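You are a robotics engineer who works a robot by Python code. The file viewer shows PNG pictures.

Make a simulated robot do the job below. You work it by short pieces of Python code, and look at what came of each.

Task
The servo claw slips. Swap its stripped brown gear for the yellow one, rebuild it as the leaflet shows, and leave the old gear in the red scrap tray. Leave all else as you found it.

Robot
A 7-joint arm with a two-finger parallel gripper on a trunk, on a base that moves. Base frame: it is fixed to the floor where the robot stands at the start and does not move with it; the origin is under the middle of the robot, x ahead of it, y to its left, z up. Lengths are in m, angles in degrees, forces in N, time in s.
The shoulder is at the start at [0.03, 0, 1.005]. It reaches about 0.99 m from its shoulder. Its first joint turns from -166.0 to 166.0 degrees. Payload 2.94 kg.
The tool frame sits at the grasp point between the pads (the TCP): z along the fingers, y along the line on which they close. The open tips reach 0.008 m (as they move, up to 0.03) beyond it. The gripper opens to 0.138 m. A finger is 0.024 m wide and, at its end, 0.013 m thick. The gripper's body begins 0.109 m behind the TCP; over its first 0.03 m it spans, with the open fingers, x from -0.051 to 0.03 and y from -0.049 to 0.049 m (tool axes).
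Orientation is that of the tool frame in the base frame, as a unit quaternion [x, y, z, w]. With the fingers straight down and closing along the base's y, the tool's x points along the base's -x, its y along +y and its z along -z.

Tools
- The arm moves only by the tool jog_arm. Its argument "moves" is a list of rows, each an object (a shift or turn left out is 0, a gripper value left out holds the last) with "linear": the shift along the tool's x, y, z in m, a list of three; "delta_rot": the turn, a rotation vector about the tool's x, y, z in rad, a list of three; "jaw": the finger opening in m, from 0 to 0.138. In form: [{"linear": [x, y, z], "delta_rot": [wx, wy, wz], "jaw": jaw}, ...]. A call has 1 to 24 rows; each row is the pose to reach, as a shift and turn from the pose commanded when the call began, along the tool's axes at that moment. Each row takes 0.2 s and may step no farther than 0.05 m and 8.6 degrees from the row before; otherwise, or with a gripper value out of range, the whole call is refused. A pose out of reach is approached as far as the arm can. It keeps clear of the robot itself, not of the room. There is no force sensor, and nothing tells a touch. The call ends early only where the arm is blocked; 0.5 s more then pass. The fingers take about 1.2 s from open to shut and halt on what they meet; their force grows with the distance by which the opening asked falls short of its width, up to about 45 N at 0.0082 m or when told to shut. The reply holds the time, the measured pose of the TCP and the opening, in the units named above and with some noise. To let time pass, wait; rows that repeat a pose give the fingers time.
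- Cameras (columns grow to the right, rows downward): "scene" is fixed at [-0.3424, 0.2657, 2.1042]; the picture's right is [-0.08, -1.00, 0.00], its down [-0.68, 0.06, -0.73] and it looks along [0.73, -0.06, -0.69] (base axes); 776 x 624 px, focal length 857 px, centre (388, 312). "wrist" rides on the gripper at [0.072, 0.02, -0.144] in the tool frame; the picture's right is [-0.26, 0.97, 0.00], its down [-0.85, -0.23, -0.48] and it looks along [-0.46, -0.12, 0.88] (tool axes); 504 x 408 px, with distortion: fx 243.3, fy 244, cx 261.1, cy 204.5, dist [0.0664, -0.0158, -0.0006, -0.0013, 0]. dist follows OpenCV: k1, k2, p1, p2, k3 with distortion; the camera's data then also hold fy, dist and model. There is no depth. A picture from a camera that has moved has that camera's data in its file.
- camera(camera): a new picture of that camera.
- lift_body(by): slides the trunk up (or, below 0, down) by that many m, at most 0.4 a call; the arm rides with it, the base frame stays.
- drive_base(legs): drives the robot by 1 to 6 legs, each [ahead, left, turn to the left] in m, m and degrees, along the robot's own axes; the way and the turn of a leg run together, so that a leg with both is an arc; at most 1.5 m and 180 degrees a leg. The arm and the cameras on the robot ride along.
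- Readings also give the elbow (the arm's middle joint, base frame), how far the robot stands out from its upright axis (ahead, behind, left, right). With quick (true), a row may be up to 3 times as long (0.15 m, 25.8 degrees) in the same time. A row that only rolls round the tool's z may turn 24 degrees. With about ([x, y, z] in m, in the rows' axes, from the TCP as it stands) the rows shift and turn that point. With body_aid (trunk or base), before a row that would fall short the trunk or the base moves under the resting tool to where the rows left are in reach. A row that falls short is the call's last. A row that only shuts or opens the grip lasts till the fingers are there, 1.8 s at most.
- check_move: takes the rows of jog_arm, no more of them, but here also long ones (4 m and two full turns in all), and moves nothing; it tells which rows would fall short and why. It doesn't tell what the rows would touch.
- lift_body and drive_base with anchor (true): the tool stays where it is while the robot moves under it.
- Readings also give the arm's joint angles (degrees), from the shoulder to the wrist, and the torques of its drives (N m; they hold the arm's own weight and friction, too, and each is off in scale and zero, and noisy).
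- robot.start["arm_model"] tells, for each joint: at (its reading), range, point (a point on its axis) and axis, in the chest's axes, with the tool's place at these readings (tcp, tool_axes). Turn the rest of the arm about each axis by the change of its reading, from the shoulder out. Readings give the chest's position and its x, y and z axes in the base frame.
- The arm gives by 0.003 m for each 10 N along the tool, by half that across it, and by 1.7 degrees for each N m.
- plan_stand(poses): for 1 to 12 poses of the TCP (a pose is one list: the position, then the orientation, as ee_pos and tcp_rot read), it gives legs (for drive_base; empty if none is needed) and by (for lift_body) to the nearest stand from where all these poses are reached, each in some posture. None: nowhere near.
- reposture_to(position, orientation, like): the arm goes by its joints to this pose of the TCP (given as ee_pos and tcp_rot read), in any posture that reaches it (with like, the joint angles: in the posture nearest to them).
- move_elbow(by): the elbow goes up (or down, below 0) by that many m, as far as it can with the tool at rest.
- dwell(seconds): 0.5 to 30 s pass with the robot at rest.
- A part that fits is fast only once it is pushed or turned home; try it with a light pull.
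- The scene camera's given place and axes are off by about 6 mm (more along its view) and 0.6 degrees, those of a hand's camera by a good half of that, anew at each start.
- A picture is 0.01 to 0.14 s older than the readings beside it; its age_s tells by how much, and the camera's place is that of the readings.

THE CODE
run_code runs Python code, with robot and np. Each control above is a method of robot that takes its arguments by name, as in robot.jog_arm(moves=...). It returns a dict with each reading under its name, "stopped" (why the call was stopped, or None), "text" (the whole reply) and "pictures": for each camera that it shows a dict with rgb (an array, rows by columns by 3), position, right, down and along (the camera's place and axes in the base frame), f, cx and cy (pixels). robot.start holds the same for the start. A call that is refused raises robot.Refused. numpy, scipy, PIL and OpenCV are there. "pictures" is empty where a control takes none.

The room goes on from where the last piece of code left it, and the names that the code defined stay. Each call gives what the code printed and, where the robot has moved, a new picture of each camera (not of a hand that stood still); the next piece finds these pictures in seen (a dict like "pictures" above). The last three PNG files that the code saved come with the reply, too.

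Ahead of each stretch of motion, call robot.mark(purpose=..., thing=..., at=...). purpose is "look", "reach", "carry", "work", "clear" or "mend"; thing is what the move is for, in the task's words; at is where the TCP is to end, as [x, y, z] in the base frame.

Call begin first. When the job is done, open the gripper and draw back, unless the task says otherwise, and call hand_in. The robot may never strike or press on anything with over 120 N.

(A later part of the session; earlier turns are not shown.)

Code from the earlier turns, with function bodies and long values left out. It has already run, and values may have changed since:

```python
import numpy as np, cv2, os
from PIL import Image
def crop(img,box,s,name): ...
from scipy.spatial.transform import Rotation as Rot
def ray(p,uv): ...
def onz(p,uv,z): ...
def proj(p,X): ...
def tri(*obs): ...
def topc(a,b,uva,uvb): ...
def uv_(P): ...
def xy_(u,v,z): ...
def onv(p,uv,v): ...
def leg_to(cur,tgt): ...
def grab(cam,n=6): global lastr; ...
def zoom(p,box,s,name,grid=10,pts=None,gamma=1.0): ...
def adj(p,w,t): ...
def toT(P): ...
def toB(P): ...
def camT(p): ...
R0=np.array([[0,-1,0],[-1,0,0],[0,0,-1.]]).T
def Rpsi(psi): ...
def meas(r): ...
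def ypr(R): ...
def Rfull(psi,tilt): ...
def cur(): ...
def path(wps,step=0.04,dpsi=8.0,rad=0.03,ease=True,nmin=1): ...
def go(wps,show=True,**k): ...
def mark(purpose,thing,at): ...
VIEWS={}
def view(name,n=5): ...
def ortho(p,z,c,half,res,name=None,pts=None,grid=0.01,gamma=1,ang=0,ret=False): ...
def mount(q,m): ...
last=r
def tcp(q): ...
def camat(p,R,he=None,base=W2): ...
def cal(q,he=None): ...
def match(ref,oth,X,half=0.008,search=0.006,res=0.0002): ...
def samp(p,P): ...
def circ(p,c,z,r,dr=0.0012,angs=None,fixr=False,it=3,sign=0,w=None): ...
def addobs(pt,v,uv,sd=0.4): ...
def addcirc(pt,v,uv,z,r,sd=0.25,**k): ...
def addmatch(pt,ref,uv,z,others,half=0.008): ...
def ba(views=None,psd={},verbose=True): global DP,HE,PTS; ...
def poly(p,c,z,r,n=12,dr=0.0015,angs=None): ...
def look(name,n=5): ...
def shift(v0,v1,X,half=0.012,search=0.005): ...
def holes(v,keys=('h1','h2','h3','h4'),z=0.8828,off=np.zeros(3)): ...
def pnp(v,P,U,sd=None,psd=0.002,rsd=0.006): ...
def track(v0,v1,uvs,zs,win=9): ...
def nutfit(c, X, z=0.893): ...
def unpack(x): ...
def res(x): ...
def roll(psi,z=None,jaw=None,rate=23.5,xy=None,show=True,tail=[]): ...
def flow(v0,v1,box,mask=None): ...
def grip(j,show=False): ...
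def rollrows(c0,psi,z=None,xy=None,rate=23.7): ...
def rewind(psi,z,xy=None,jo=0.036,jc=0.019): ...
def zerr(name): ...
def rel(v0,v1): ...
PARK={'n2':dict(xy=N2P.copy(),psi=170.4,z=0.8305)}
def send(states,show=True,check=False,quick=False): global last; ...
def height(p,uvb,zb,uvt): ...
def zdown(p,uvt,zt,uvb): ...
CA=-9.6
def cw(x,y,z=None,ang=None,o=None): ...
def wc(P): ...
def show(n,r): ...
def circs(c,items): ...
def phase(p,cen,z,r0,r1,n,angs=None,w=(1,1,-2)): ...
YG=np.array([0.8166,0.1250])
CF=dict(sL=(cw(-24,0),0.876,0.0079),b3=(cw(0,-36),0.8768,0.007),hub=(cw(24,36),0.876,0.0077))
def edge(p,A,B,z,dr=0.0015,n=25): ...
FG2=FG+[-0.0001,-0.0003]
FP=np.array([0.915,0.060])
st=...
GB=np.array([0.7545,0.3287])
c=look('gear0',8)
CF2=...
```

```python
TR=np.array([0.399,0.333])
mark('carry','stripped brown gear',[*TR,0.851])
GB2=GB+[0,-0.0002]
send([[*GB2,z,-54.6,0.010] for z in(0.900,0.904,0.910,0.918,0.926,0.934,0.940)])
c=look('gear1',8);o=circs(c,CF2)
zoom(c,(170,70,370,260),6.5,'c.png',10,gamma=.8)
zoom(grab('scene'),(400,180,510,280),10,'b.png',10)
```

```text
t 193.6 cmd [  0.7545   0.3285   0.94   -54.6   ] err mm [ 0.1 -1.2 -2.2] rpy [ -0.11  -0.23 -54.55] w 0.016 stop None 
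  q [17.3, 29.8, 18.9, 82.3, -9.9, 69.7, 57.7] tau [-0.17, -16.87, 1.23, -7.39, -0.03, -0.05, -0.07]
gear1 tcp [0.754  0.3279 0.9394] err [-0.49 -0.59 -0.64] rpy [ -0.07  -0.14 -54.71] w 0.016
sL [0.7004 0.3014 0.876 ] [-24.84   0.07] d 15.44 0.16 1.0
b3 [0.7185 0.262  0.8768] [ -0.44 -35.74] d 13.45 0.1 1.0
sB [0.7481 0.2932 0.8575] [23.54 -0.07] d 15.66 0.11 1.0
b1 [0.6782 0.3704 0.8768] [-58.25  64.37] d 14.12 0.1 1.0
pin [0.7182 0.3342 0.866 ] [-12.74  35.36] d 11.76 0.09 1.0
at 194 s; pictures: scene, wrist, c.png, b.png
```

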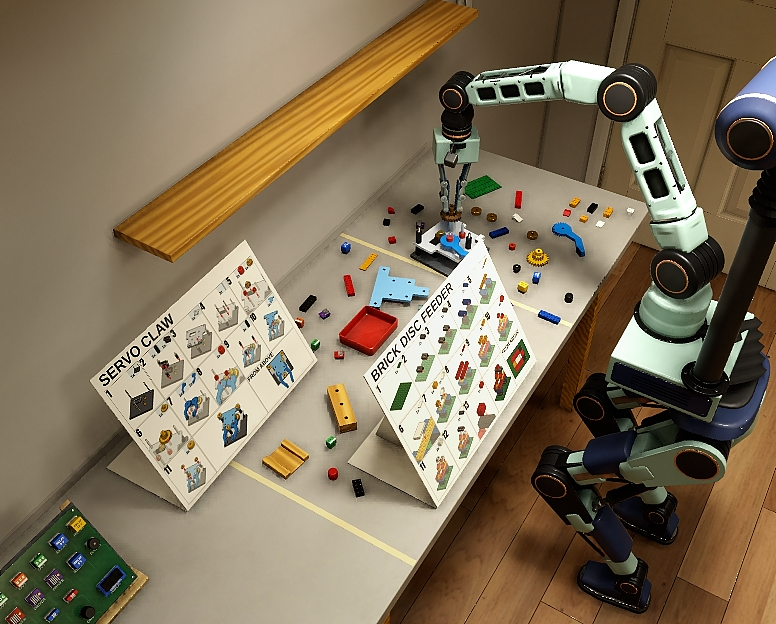

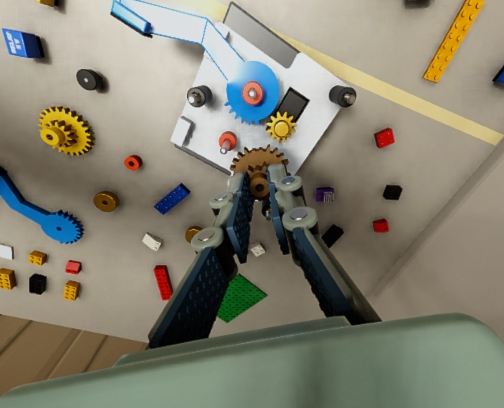

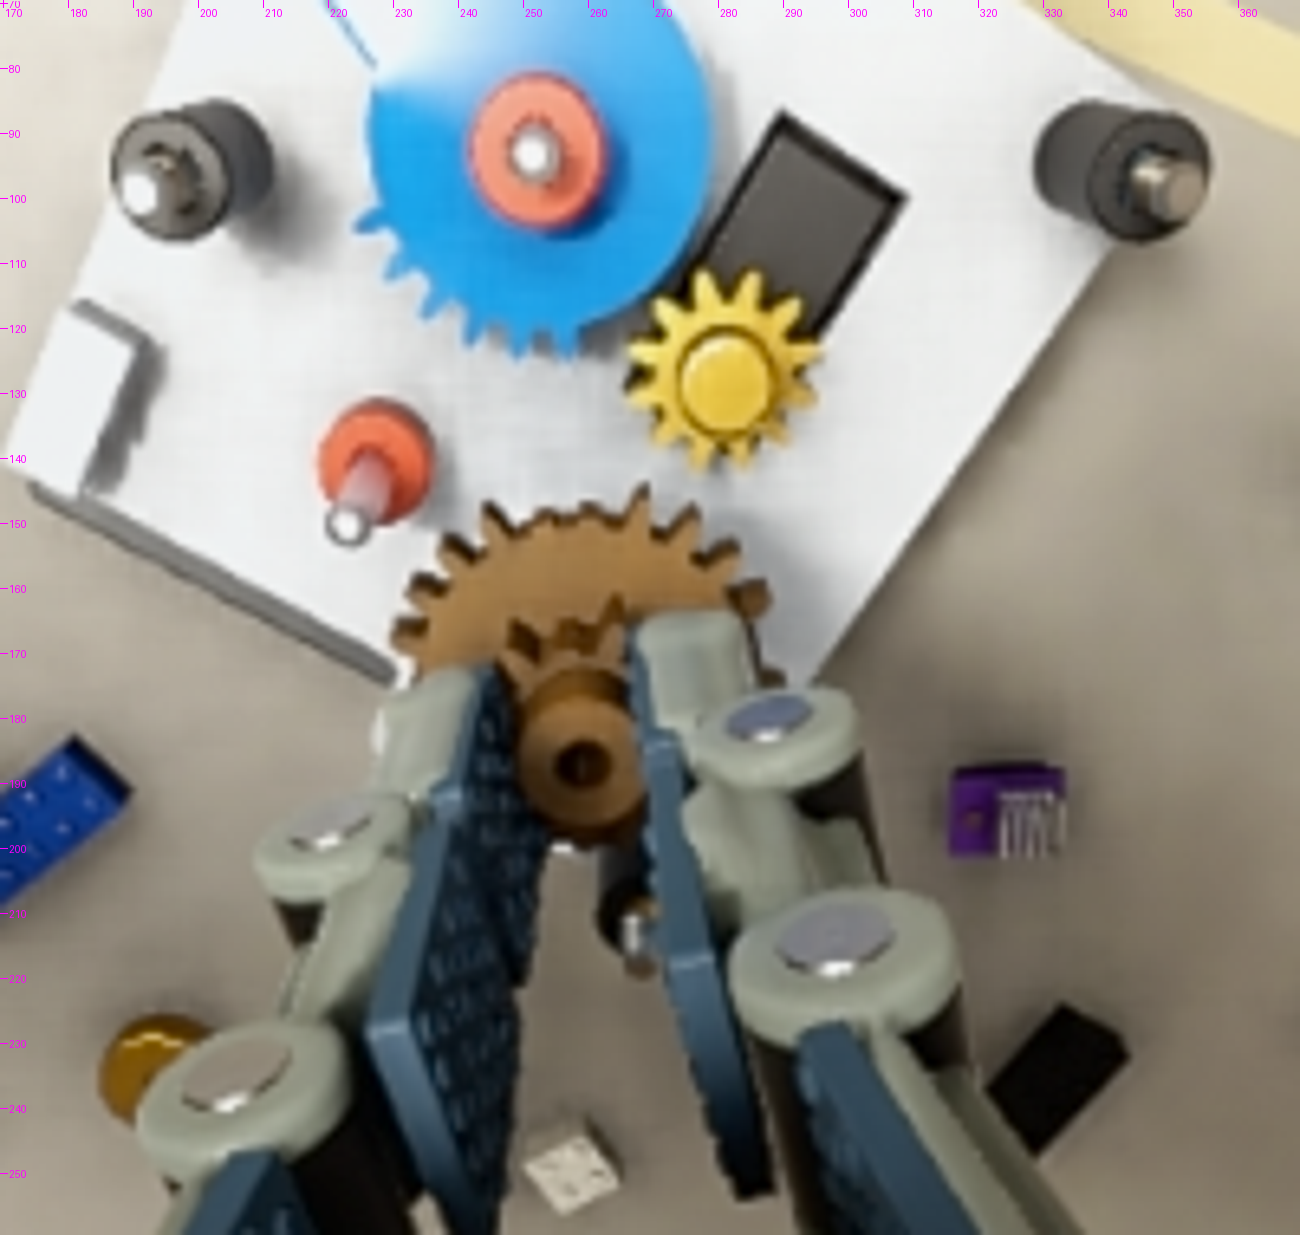

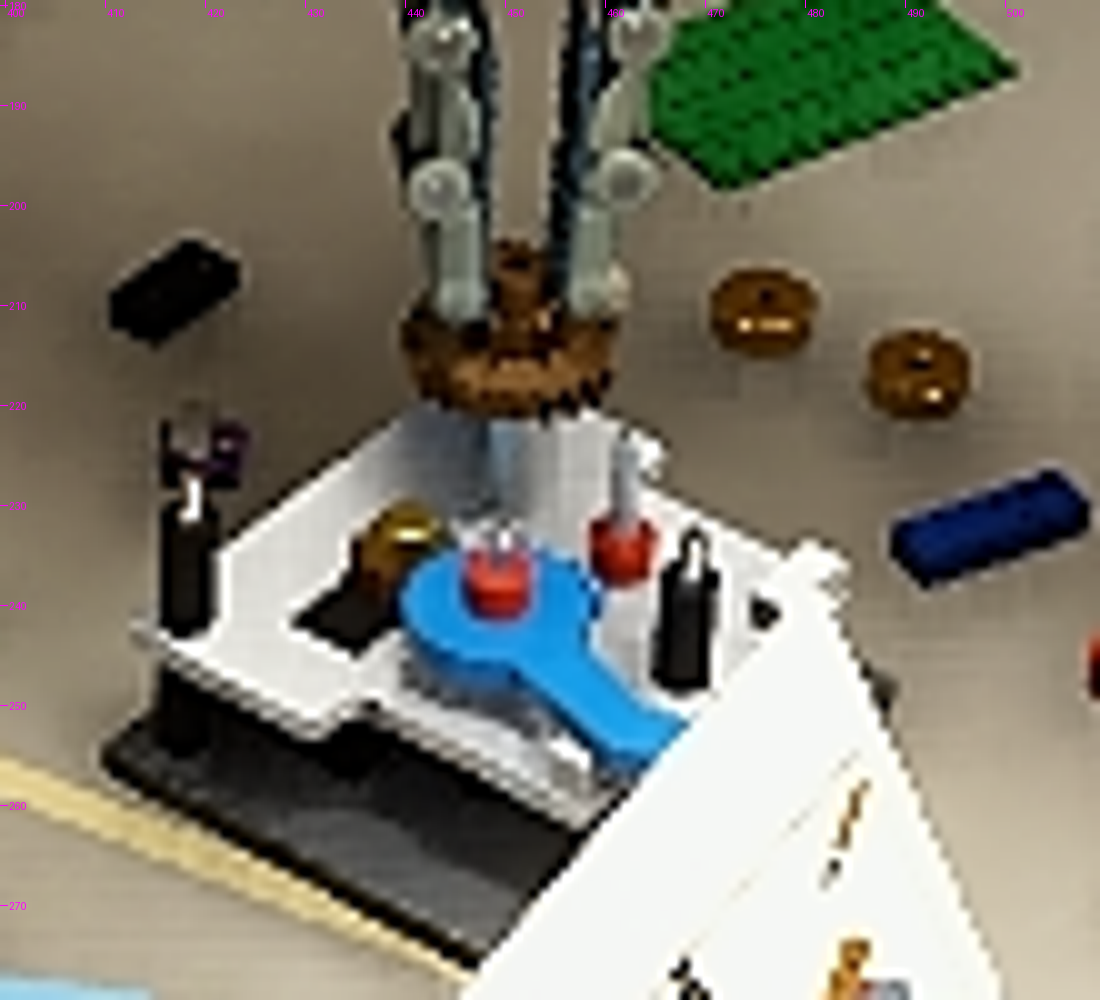

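```python
go([[*GB2,0.96],[0.43,0.333,0.955,-45],[*TR,0.92,-40],[*TR,0.885,-40]],step=0.04,rad=0.02)
c=look('tray0');print(toT(last['elbow']))
rim=[(0.347,0.290,0.821),(0.451,0.290,0.821),(0.451,0.376,0.821),(0.347,0.376,0.821),(*TR,0.80)]
zoom(c,(100,30,420,330),4,'c.png',20,gamma=.8,pts=proj(c,rim))
zoom(grab('scene'),(400,180,510,280),10,'b.png',10)
```

```text
t 196.4 cmd [  0.399   0.333   0.885 -40.   ] err mm [ 1.   1.5 -1.9] rpy [  0.01   0.11 -40.08] w 0.016 stop None 
  q [-18.2, 48.6, 23.6, 60.1, -18.2, 74.4, 79.7] tau [0.34, -22.01, 2.68, -6.97, 0.18, -0.14, -0.15]
tray0 tcp [0.4007 0.3326 0.885 ] err [ 1.65 -0.4  -0.01] rpy [  0.1    0.12 -40.34] w 0.016
[0.6087 0.0603 1.2204]
at 196 s; pictures: scene, wrist, c.png, b.png
```

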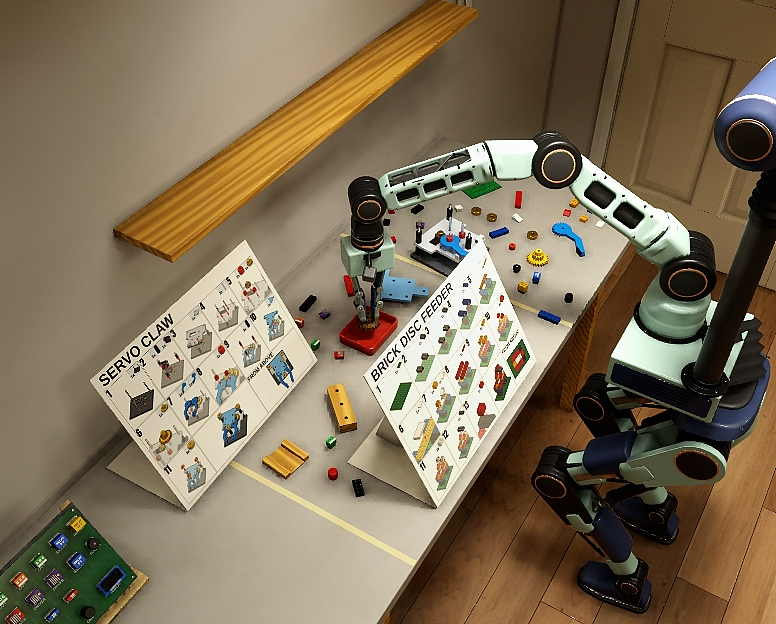

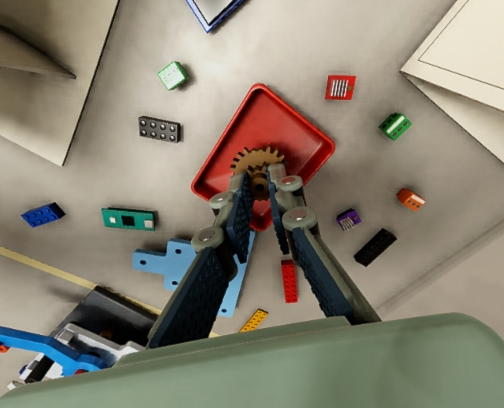

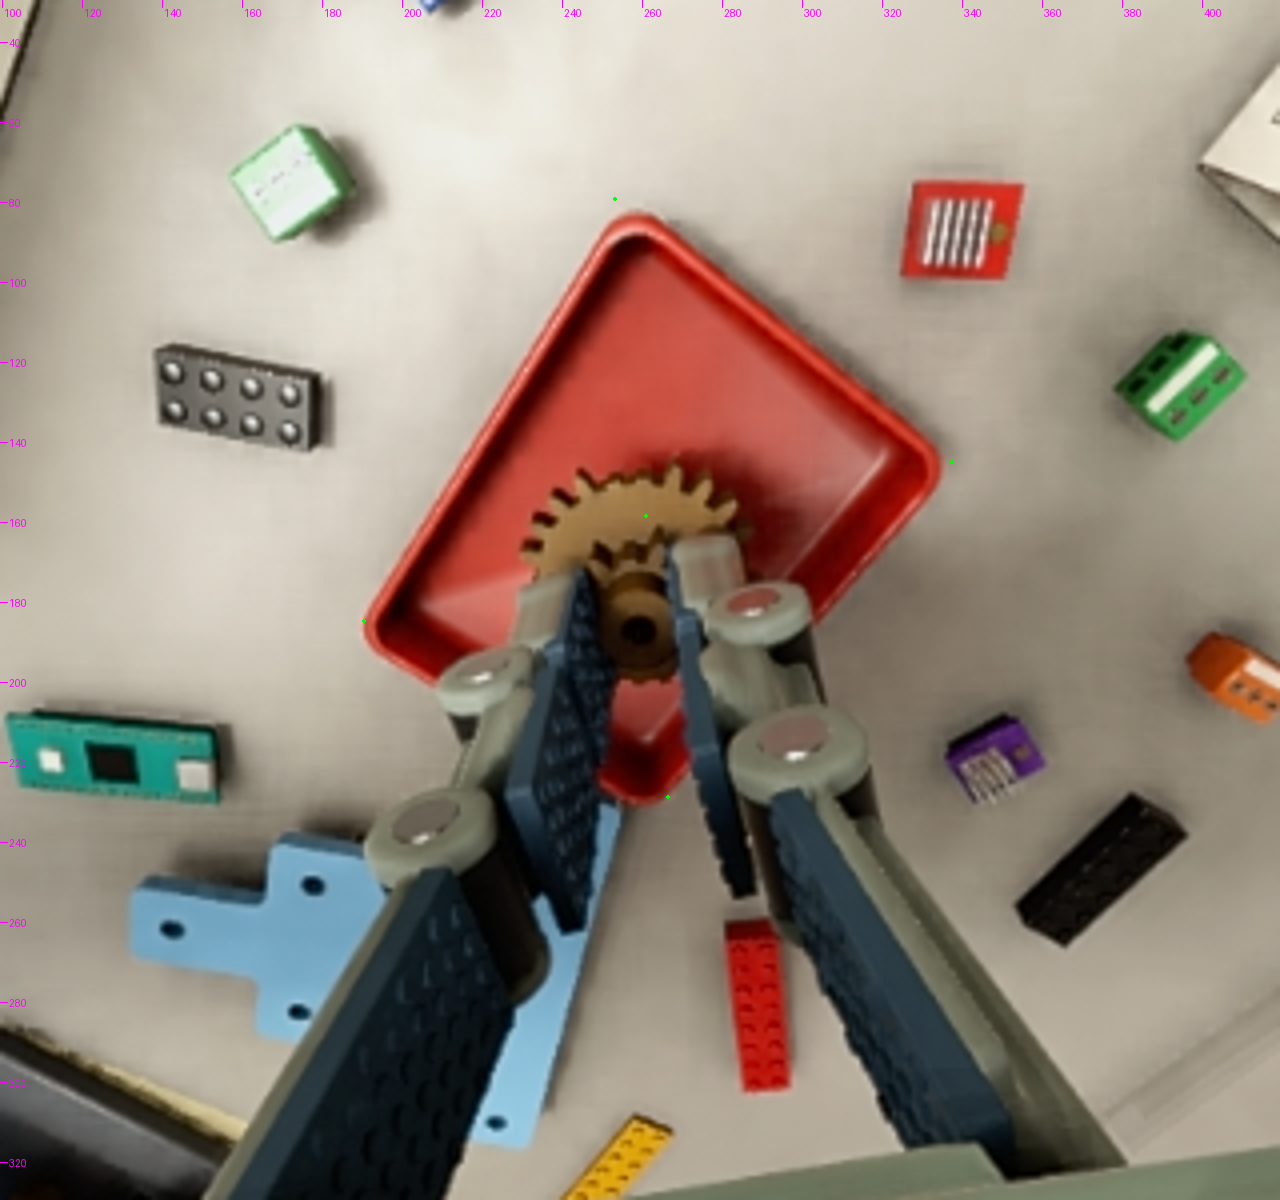

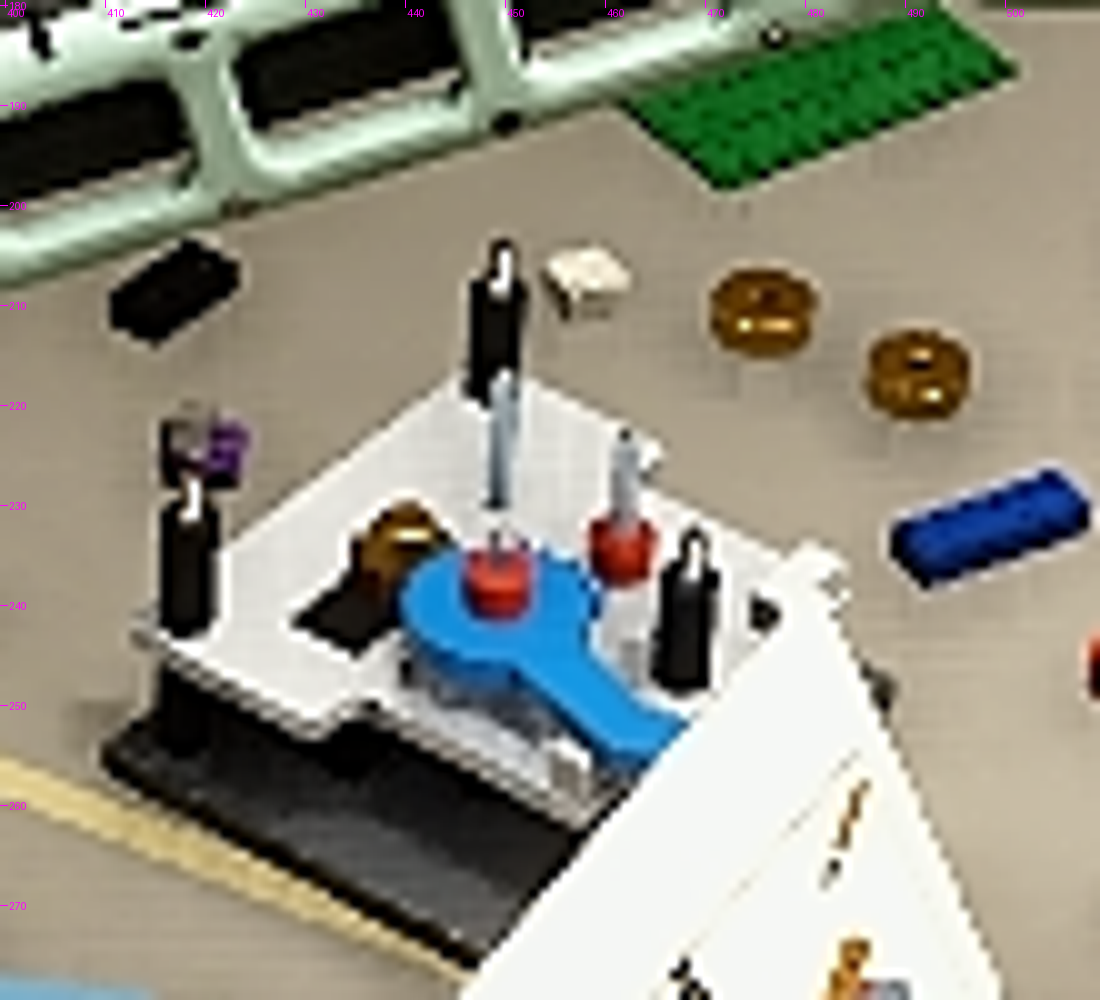

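```python
TR=np.array([0.400,0.334])
send([[*TR,z,-40,0.010] for z in(0.877,0.864,0.855,0.8515,0.8503)])
print(zerr('tray1'))
```

```text
t 197.4 cmd [  0.4      0.334    0.8503 -40.    ] err mm [-0.3 -0.5  1.8] rpy [  0.01   0.11 -40.08] w 0.016 stop None 
  q [-18.4, 50.2, 22.8, 62.4, -18.4, 70.6, 80.1] tau [0.64, -18.37, 1.67, -4.63, 0.26, -0.05, -0.15]
tray1 tcp [0.3989 0.3326 0.852 ] err [-1.09 -1.43  1.67] rpy [  0.07   0.06 -40.28] w 0.016
1.7373891657764817
at 197 s; pictures: scene, wrist
```

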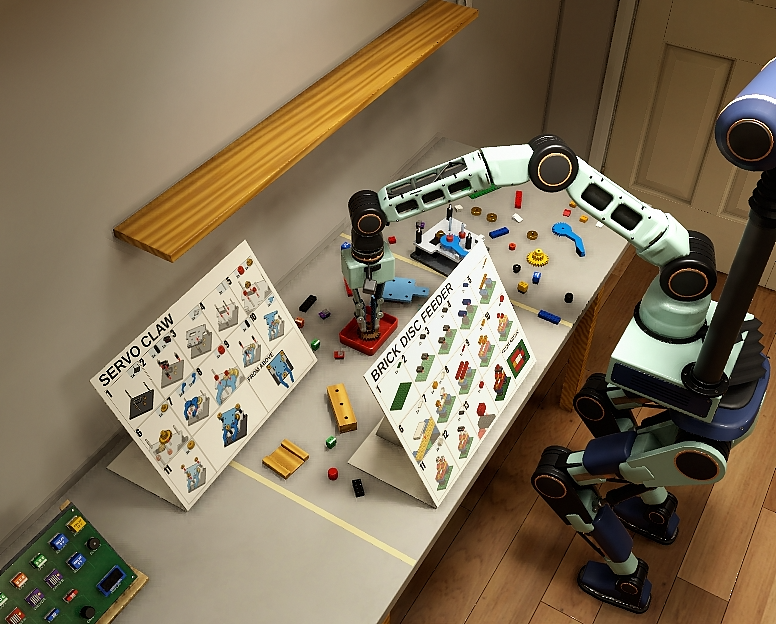

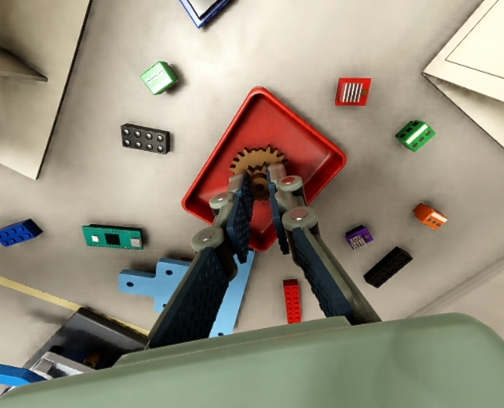

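```python
mark('clear','stripped brown gear',[*TR,0.90])
send([[*TR,0.8515,-40,0.027]],show=False)
mark('reach','yellow gear',[*YG,0.848])
go([[*TR,0.945],[0.62,0.335,0.945,-52],[0.745,0.30,0.94,-58]],step=0.04,rad=0.04)
c=look('bare',8);o=circs(c,CF2)
def tops(c,items,r=0.0017):
    o={}
    for k,X in items.items():
        try:
            Y,rr,e,ok=circ(c,X,X[2],r,dr=0.0008,sign=-1);o[k]=Y;print(k,Y,wc(Y).round(2),'d',round(rr*2000,2),round(e*1000,2),round(ok,2))
        except Exception as ex: print(k,'fail')
    return o
AX=dict(aL=cw(-24,0,0.885),aR=cw(24,0,0.885),aG=cw(24,36,0.885),p3=cw(0,-36,0.889))
t=tops(c,AX)
ortho(c,0.885,cw(0,15),0.07,0.00013,'b.png',gamma=.8,ang=CA,pts=list(t.values()))
```

```text
t 201.1 cmd [  0.745   0.3     0.94  -58.   ] err mm [-0.7 -1.3  1.3] rpy [ -0.12   0.11 -57.99] w 0.0275 stop None 
  q [17.6, 24.7, 18.9, 89.8, -8.2, 66.9, 61.3] tau [-0.1, -15.76, 0.97, -7.58, 0.05, 0.0, -0.07]
bare tcp [0.7444 0.2978 0.9413] err [-0.64 -2.17  1.29] rpy [ -0.15   0.07 -58.24] w 0.0275
sL [0.7006 0.3013 0.876 ] [-24.68   0.01] d 16.13 0.13 1.0
b3 [0.7188 0.2616 0.8768] [ -0.04 -36.13] d 13.36 0.11 1.0
sB [0.7484 0.2929 0.8575] [23.89 -0.32] d 15.95 0.21 1.0
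b1 [0.6787 0.3702 0.8768] [-57.69  64.32] d 14.28 0.14 1.0
pin [0.7186 0.3337 0.866 ] [-12.29  34.91] d 12.01 0.13 1.0
aL [0.7004 0.3011 0.885 ] [-24.82  -0.23] d 3.35 0.09 1.0
aR [0.7482 0.2929 0.885 ] [23.72 -0.33] d 3.03 0.05 1.0
aG [0.7546 0.3276 0.885 ] [24.17 34.92] d 4.58 0.12 0.9
p3 [0.7193 0.2615 0.889 ] [  0.42 -36.09] d 3.86 0.05 1.0
at 201 s; pictures: scene, wrist, b.png
```

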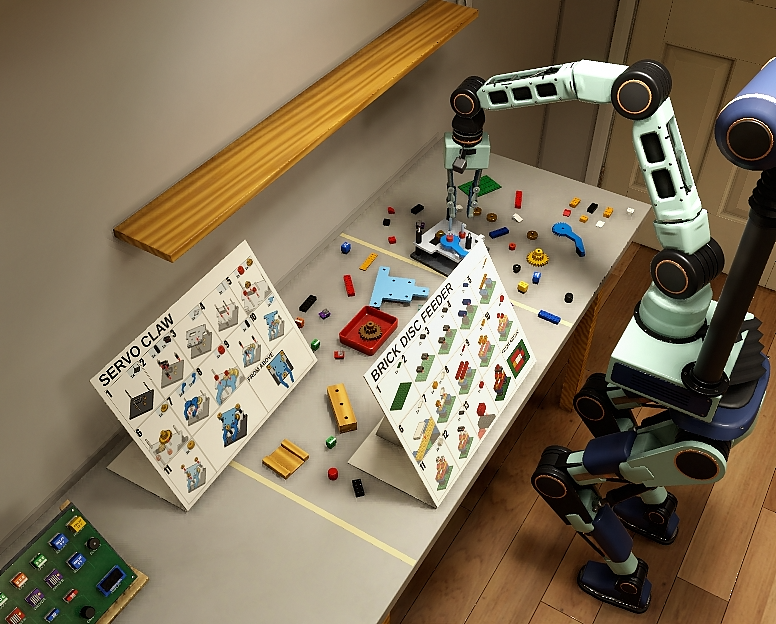

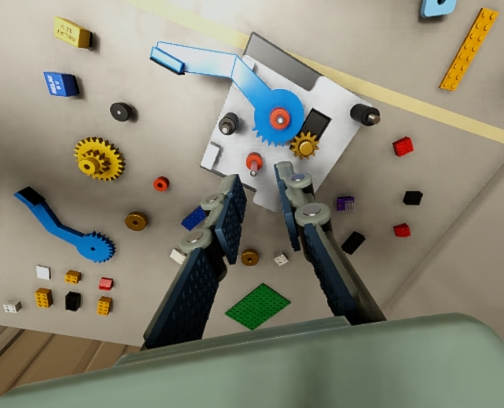

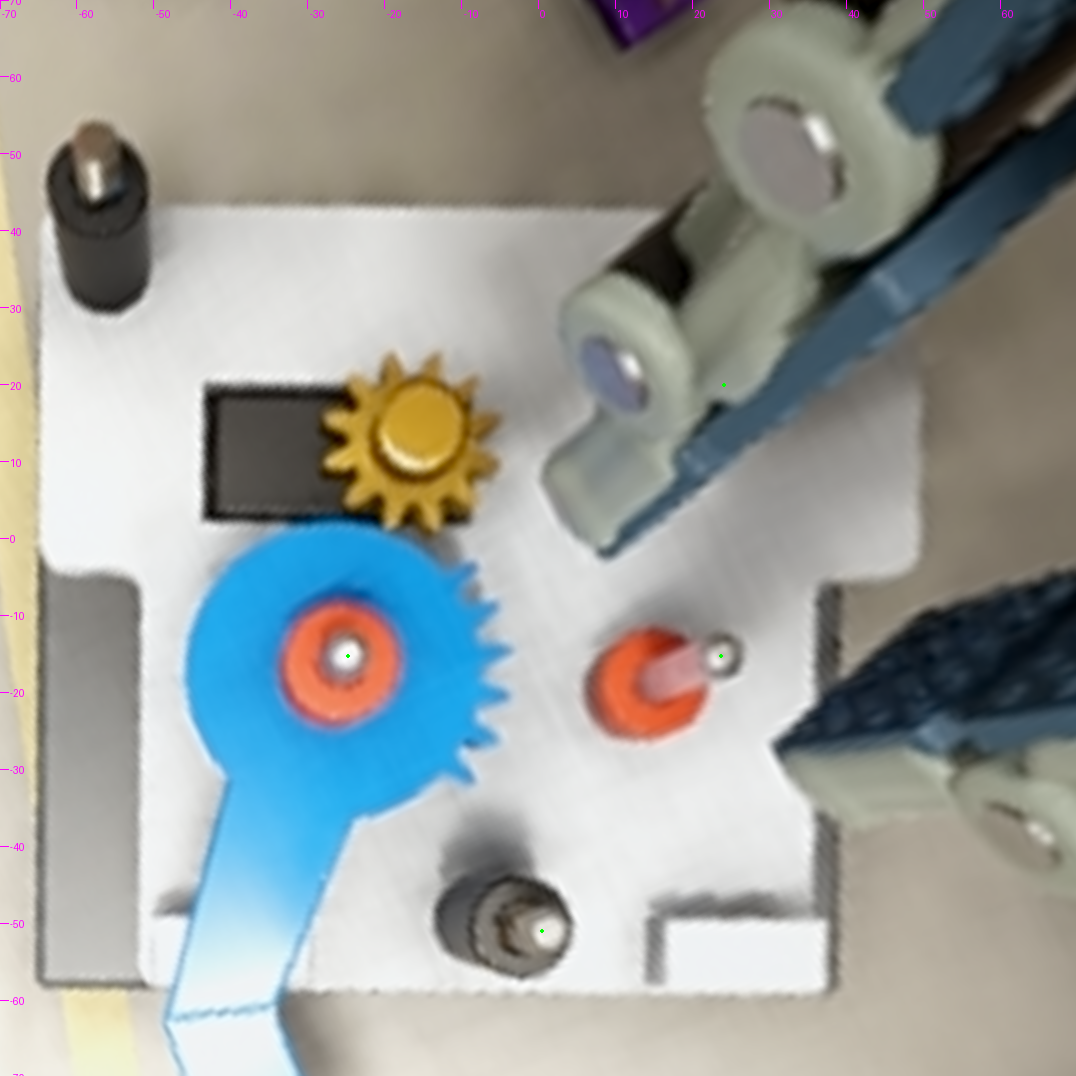

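```python
go([[0.81,0.14,0.925],[*YG,0.89],[*YG,0.872]],step=0.035,rad=0.03,show=False)
send([[*YG,0.872,-58,0.027]])
c=look('y0')
X,r,e,ok=circ(c,YG,0.826,0.0033,dr=0.0012);print(X,r,e,ok)
print('wheel',phase(c,X,0.8055,0.0232,0.025,24,angs=np.arange(120,270)),'pinion',phase(c,X,0.8155,0.011,0.013,12,w=(1,1,1),angs=np.arange(120,270)))
zoom(c,(200,110,330,240),8,'c.png',10,gamma=1,pts=[proj(c,X)])
```

```text
t 203.5 cmd [  0.8166   0.125    0.872  -58.    ] err mm [-1.6 -0.7 -0.6] rpy [  0.     0.   -57.99] w 0.0275 stop None 
  q [29.4, 6.5, 13.5, 126.9, -2.0, 46.8, 43.7] tau [0.34, -9.77, 0.13, -6.13, 0.11, 0.03, -0.11]
y0 tcp [0.8148 0.1263 0.8714] err [-1.83  1.3  -0.56] rpy [ -0.04   0.02 -58.27] w 0.0275
[0.816 0.126 0.826] 0.003098089169483968 5.041240938080281e-05 1.0
wheel (np.float64(1.76), np.float64(50.5)) pinion (np.float64(2.33), np.float64(131.0))
at 204 s; pictures: scene, wrist, c.png
```

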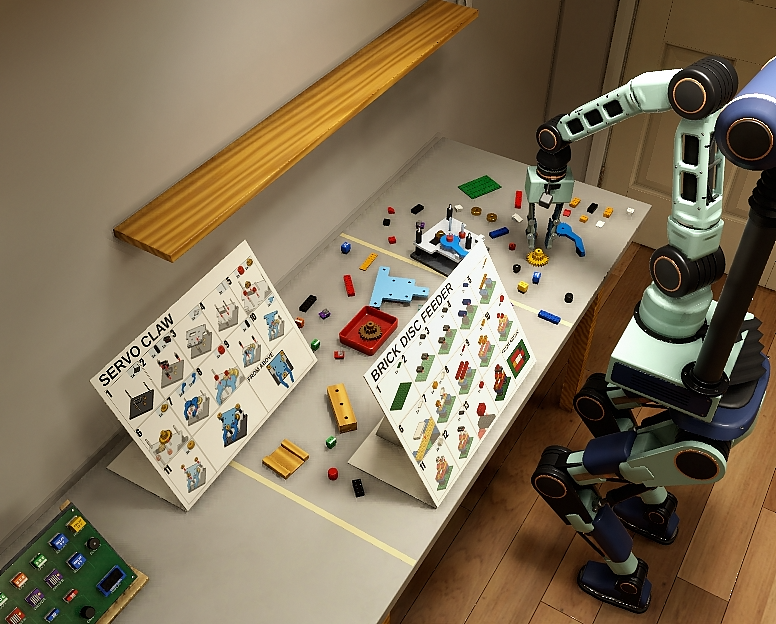

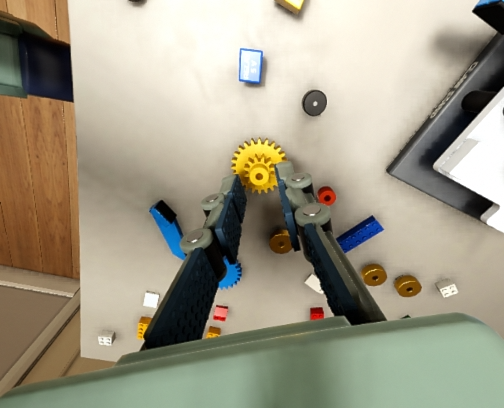

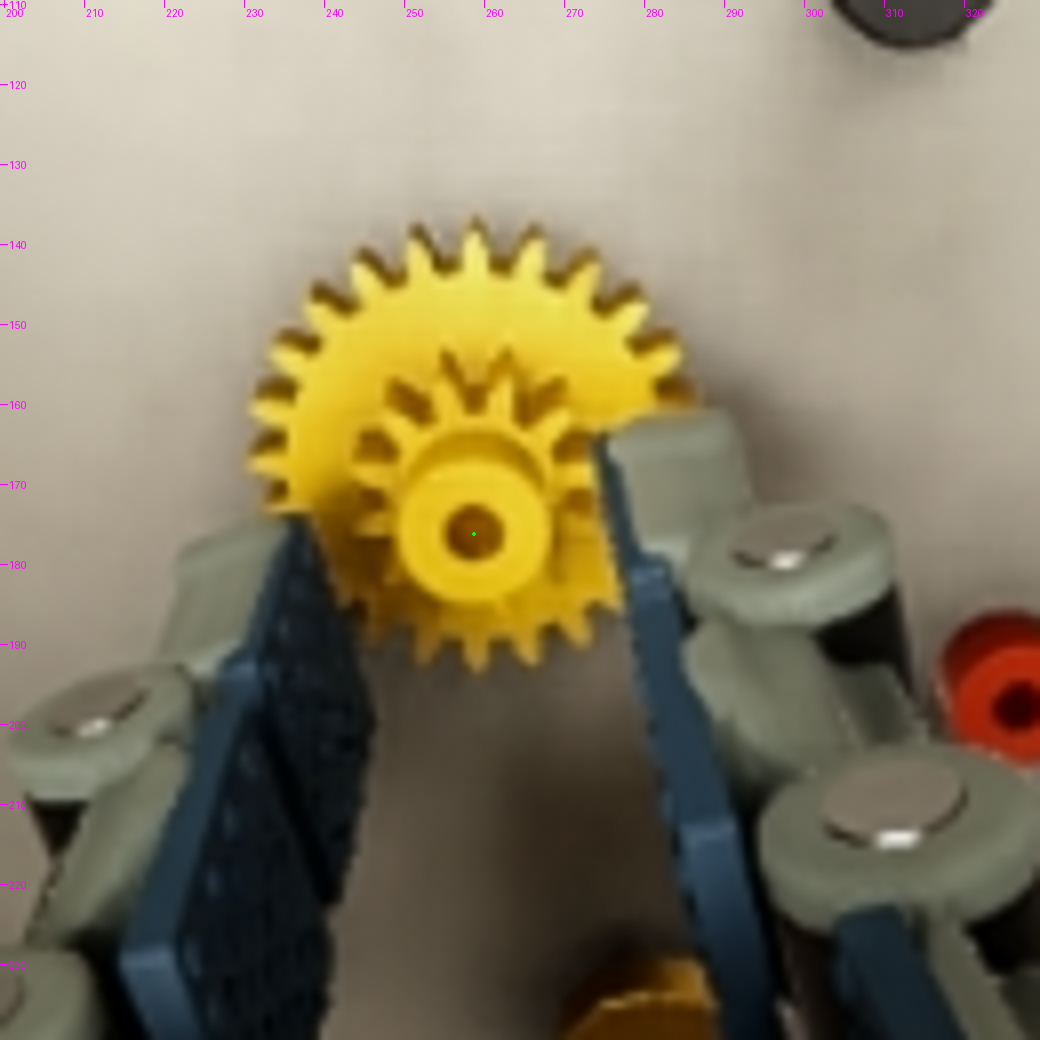

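```python
YG2=YG+[0.0004,0]
send([[*YG2,0.864,-58,0.027],[*YG2,0.853,-58,0.026],[*YG2,0.8485,-58,0.025],[*YG2,0.8485,-58,0.010]])
c=look('y1',8)
def side(names,box,s,name,gamma=.8):
    ims=[]
    for v in names:
        im=cv2.resize(VIEWS[v]['rgbf'][box[1]:box[3],box[0]:box[2]],None,fx=s,fy=s,interpolation=cv2.INTER_CUBIC);ims.append(255*(np.clip(im,0,255)/255)**gamma)
    Image.fromarray(np.hstack(ims).astype(np.uint8)).save(name)
side(['gear1','y1'],(222,138,298,212),10,'c.png')
def inhand(v,zt,uv,r,**k):
    q=camat(np.zeros(3),R0,base=VIEWS[v]);X=onz(q,uv,-zt);Y,rr,e,ok=circ(q,X,-zt,r,**k)
    print(v,'in hand',(R0.T@Y*1000).round(2),'d',round(rr*2000,2),round(e*1000,2),round(ok,2),proj(q,Y).round(2));return Y,q
Yb,qb=inhand('gear1',0.0216,(259,187),0.0032,dr=0.001)
Yy,qy=inhand('y1',0.0216,(259,187),0.0032,dr=0.001)
an=np.arange(-150,-55)
print('wheel',phase(qb,Yb,-0.0416,0.0232,0.025,24,angs=an),phase(qy,Yy,-0.0416,0.0232,0.025,24,angs=an))
```

```text
t 205.5 cmd [  0.817    0.125    0.8485 -58.    ] err mm [-0.2  0.1 -0.3] rpy [ -0.11  -0.   -57.99] w 0.0162 stop None 
  q [28.9, 9.5, 13.1, 128.2, -3.1, 42.7, 44.5] tau [0.23, -9.44, 0.1, -5.12, 0.11, -0.06, -0.08]
y1 tcp [0.8169 0.1264 0.8486] err [-0.07  1.41  0.14] rpy [ -0.07  -0.11 -58.24] w 0.0162
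gear1 in hand [-0.2 -0.1 21.6] d 6.39 0.06 1.0 [259.37 187.17]
y1 in hand [-0.07 -0.21 21.6 ] d 6.17 0.05 1.0 [259.18 187.05]
wheel (np.float64(13.57), np.float64(31.2)) (np.float64(14.69), np.float64(64.7))
at 206 s; pictures: scene, wrist, c.png
```

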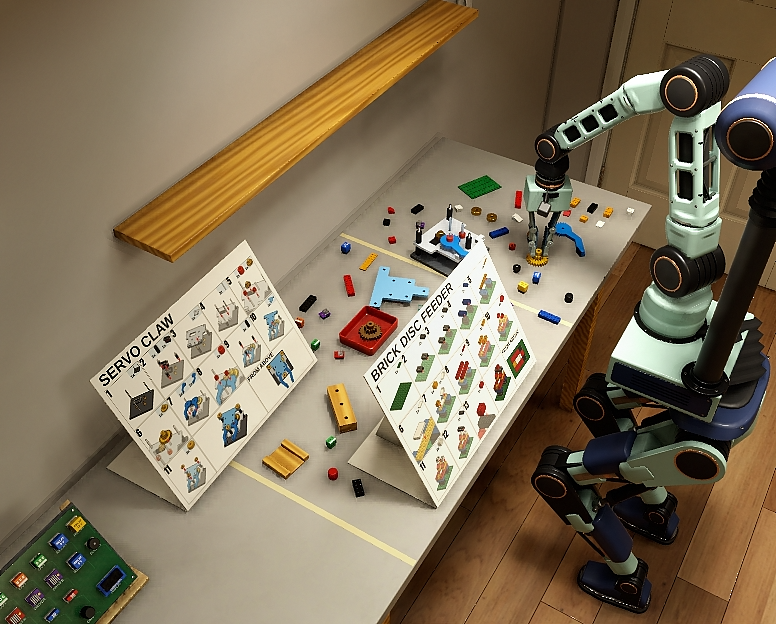

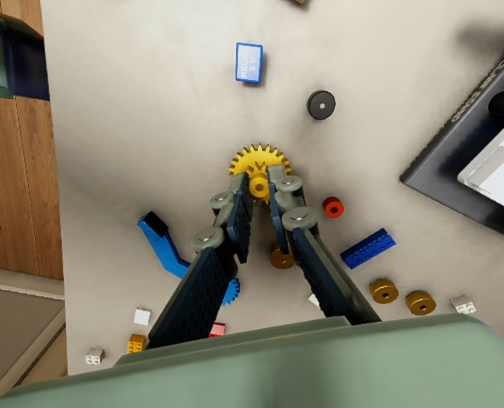

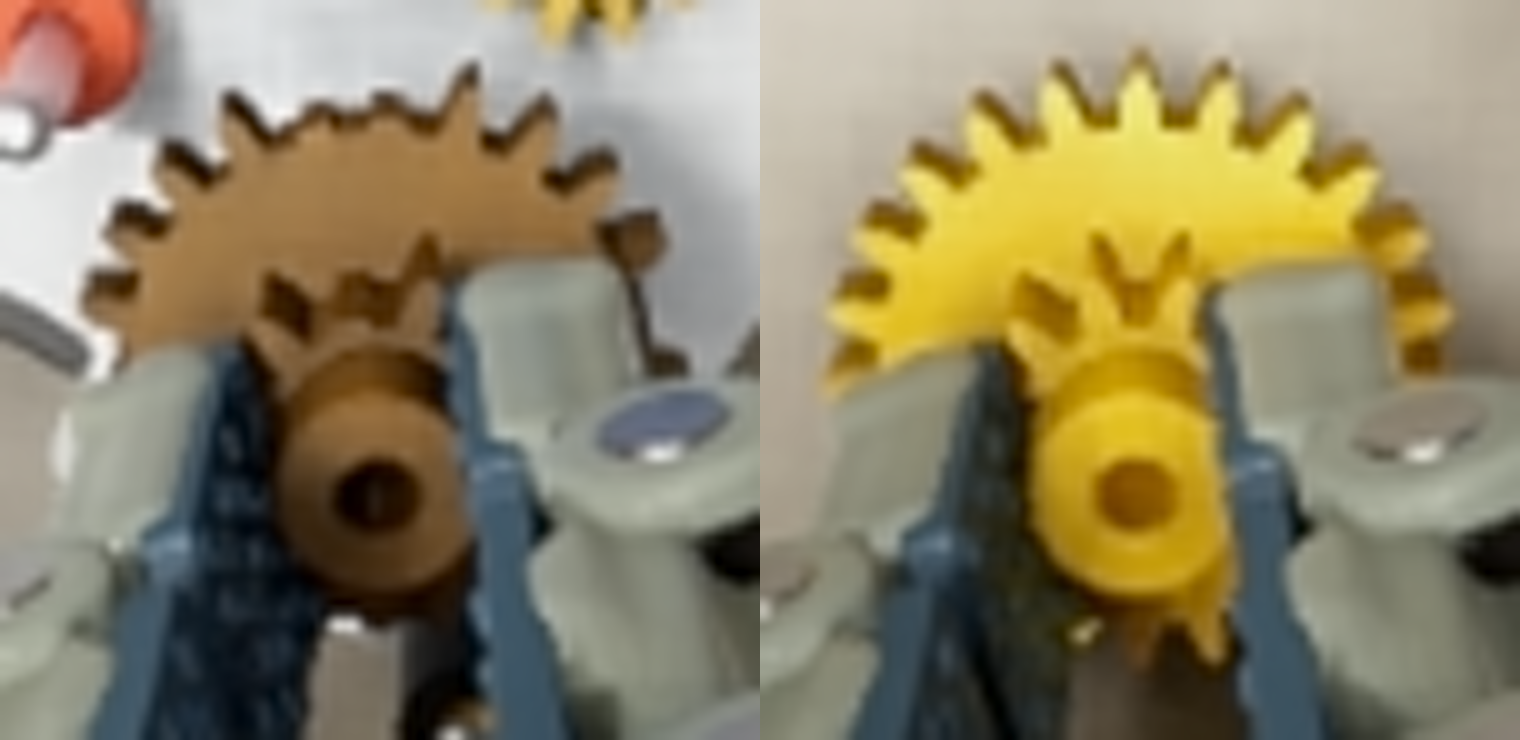

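```python
for v in('open0','gear1','bare'):
    q=cal(v);print(v,'servo pinion',(phase(q,circ(q,cw(-12,36),0.866,0.006,dr=.001)[0]+[0,0.0005,0],0.856,0.011,0.013,12,angs=np.arange(60,270))[0]-CA)%30,
      'left finger',(phase(q,circ(q,cw(-24,0),0.876,0.0079,dr=.001)[0],0.8657,0.0232,0.025,24,angs=CA+np.arange(-45,45),w=(-1,0,1))[0]-CA)%15)
def feats(v,items):
    c=cal(v);o={}
    for k,(X,z,r) in items.items():
        try:
            Y,rr,e,ok=circ(c,X,z,r,dr=0.001)
            if e<0.00022 and ok>.85 and abs(rr-r)<0.0004:o[k]=(Y,proj(c,Y))
        except Exception: pass
    return o
def locate(v,ref,items,pt,verbose=True,keys=None):
    """where the tool point pt (tool frame) is in view v, against view ref, with the claw as the frame"""
    A=feats(ref,items);B=feats(v,items);ks=[k for k in A if k in B and(keys is None or k in keys)]
    p,R,e=pnp(v,[A[k][0] for k in ks],[B[k][1] for k in ks],sd=[.15]*len(ks),psd=0.001,rsd=0.003)
    p0,R_0=tcp(VIEWS[ref]);d=(p+R@pt)-(p0+R_0@pt);rot=np.degrees(Rot.from_matrix(R@R_0.T).as_rotvec())
    if verbose:print(v,'vs',ref,ks,'offset mm',(d*1000).round(2),'rot',rot.round(2),'res',round(e,2))
    return d,rot
locate('gear1','gear0',CF2,np.array([0,0,0.05]))
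mark('carry','yellow gear',[*GB,0.898])
go([[*YG2,0.95],[0.762,0.30,0.958,-55],[*GB,0.952,-54.6],[*GB,0.9405]],step=0.03,rad=0.03,show=False)
send([cur()])
c=look('y2',8)
locate('y2','gear0',CF2,np.array([0,0,0.05]));inhand('y2',0.0216,(259,187),0.0032,dr=0.001)
side(['gear1','y2'],(200,70,330,212),6,'c.png')
```

```text
open0 servo pinion 16.28 left finger 6.939999999999998
gear1 servo pinion 13.95 left finger 7.810000000000002
bare servo pinion 13.67 left finger 7.100000000000001
gear1 vs gear0 ['sL', 'b3', 'sB', 'b1', 'pin'] offset mm [-0.1  -0.52 41.93] rot [0.02 0.07 0.01] res 0.53
t 208.7 cmd [  0.7545   0.3287   0.9405 -54.6   ] err mm [-0.5  0.8 -0.3] rpy [ -0.     0.11 -54.55] w 0.0162 stop None 
  q [17.1, 29.8, 18.9, 82.0, -9.8, 69.8, 57.7] tau [0.33, -17.58, 1.38, -6.94, 0.11, -0.04, -0.1]
y2 tcp [0.7533 0.3281 0.9406] err [-1.16 -0.6   0.12] rpy [ -0.01  -0.08 -54.72] w 0.0162
y2 vs gear0 ['sL', 'b3', 'sB', 'b1', 'pin'] offset mm [-1.04  0.73 42.83] rot [0.16 0.01 0.06] res 0.44
y2 in hand [-0.07 -0.17 21.6 ] d 6.05 0.09 1.0 [259.23 187.03]
at 209 s; pictures: scene, wrist, c.png
```

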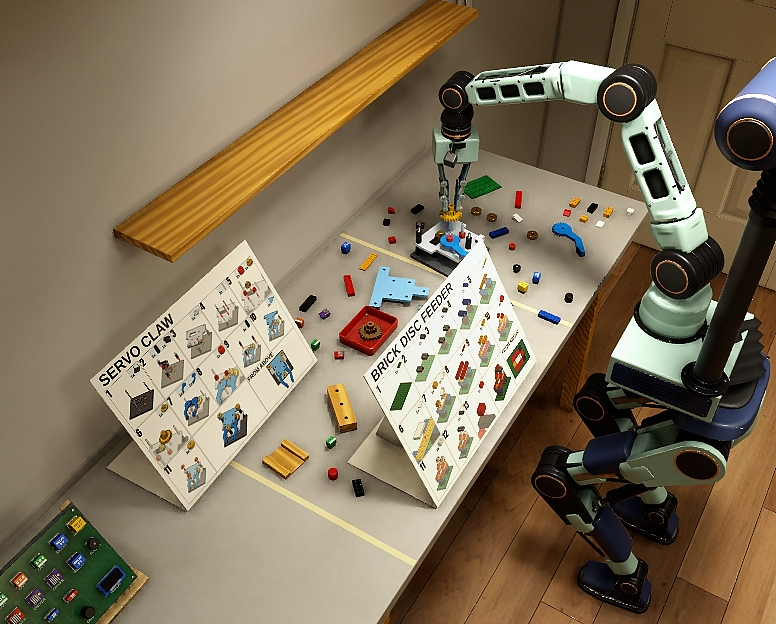

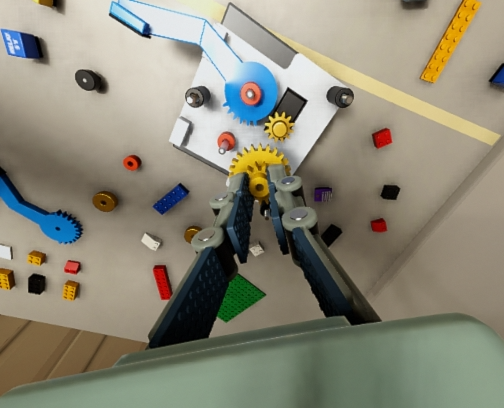

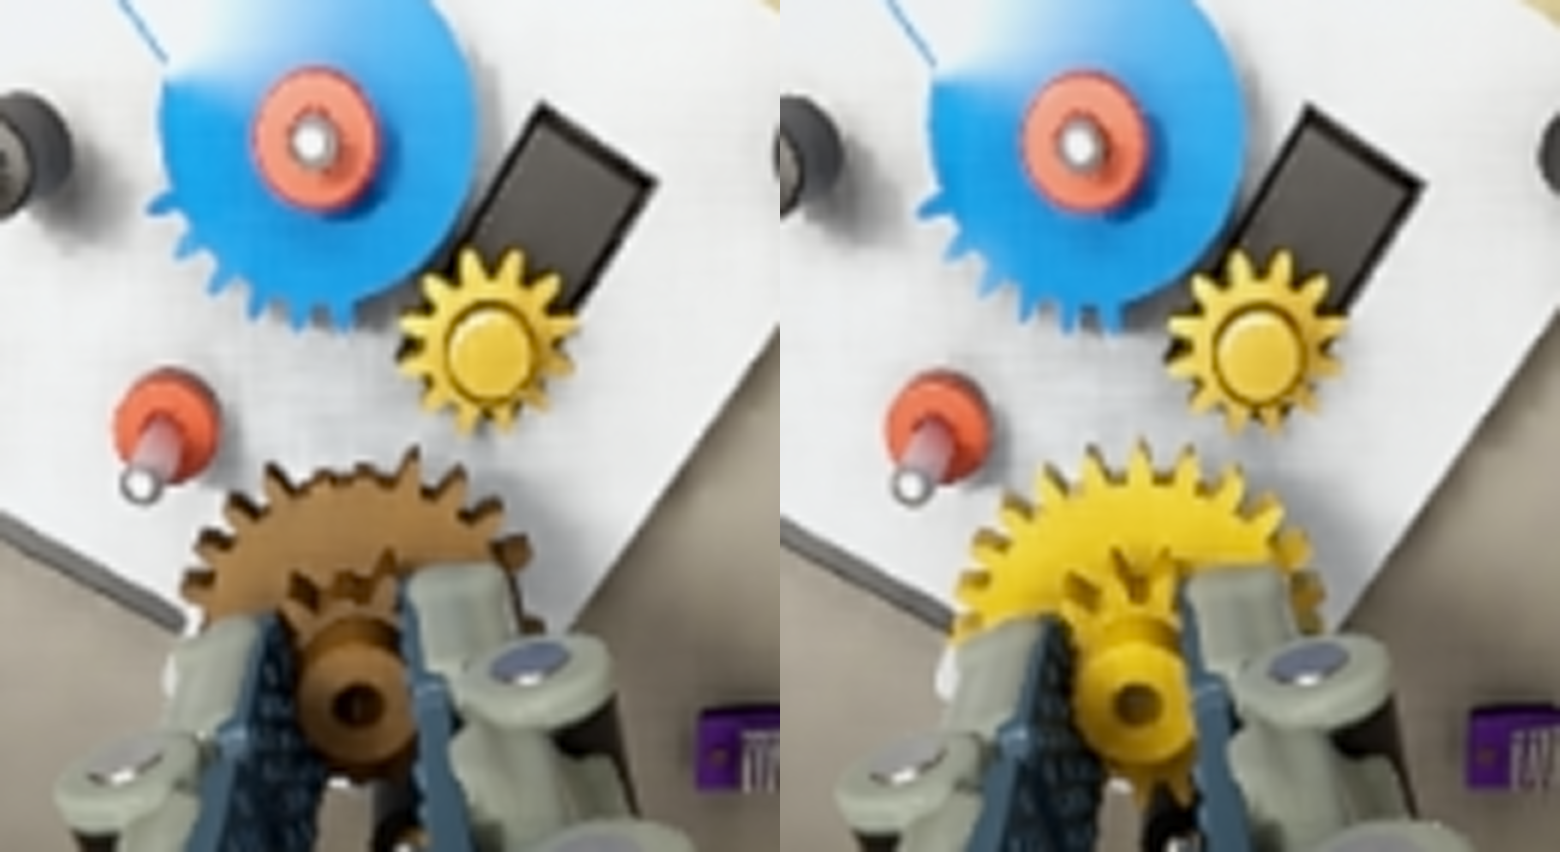

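```python
GI=GB+[0.0007,-0.0005]
send([[*GI,z,-54.6,0.010] for z in(0.938,0.9355,0.933,0.930)])
print(zerr('y3'));locate('y3','gear0',CF2,np.array([0,0,0.05]));inhand('y3',0.0216,(259,187),0.0032,dr=0.001);pass
```

```text
t 209.8 cmd [  0.7552   0.3282   0.93   -54.6   ] err mm [-2.4 -0.4 -0.8] rpy [ -0.     0.11 -54.55] w 0.0162 stop None 
  q [17.1, 30.2, 18.7, 83.3, -10.0, 68.2, 57.8] tau [-0.07, -17.78, 1.48, -6.92, 0.05, -0.03, -0.08]
y3 tcp [0.7543 0.3286 0.9289] err [-0.88  0.41 -1.09] rpy [  0.08  -0.03 -54.78] w 0.0162
-0.9442079689530036
y3 vs gear0 ['sL', 'b3', 'sB', 'b1', 'pin'] offset mm [-0.68  0.07 31.73] rot [ 0.22 -0.02  0.04] res 0.5
y3 in hand [-0.02 -0.25 21.6 ] d 6.08 0.08 1.0 [259.11 187.  ]
at 210 s; pictures: scene, wrist
```

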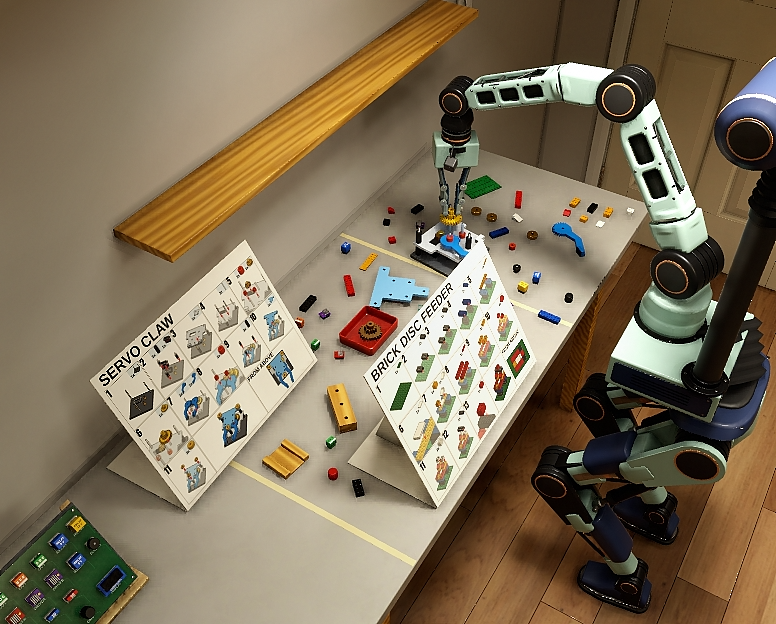

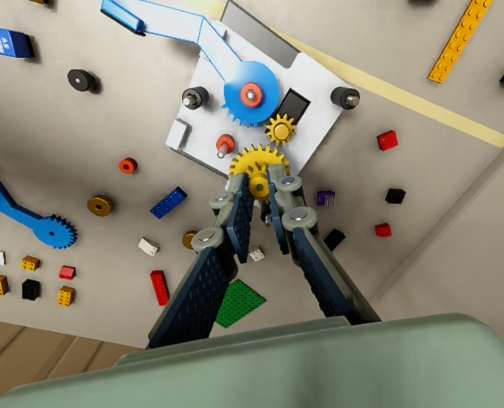

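```python
send([[*GI,z,-54.6,0.010] for z in(0.925,0.917,0.910,0.906,0.9035,0.902)])
print(zerr('y4'));d,_=locate('y4','gear0',CF2,np.array([0,0,0.05]))
side(['gear0','y4'],(200,90,330,212),6,'c.png')
```

```text
t 211.3 cmd [  0.7552   0.3282   0.902  -54.6   ] err mm [ 1.2 -0.3 -0.3] rpy [  0.11   0.12 -54.55] w 0.0162 stop None 
  q [16.9, 31.4, 18.1, 85.9, -10.4, 64.2, 58.1] tau [-0.06, -16.33, 1.34, -6.35, 0.2, 0.38, -0.13]
y4 tcp [0.7548 0.3275 0.9013] err [-0.42 -0.74 -0.74] rpy [  0.     0.12 -54.84] w 0.0162
-0.5196511315287422
y4 vs gear0 ['sL', 'b3', 'sB', 'b1', 'pin'] offset mm [-0.1  -0.23  4.59] rot [0.31 0.07 0.06] res 0.68
at 211 s; pictures: scene, wrist, c.png
```

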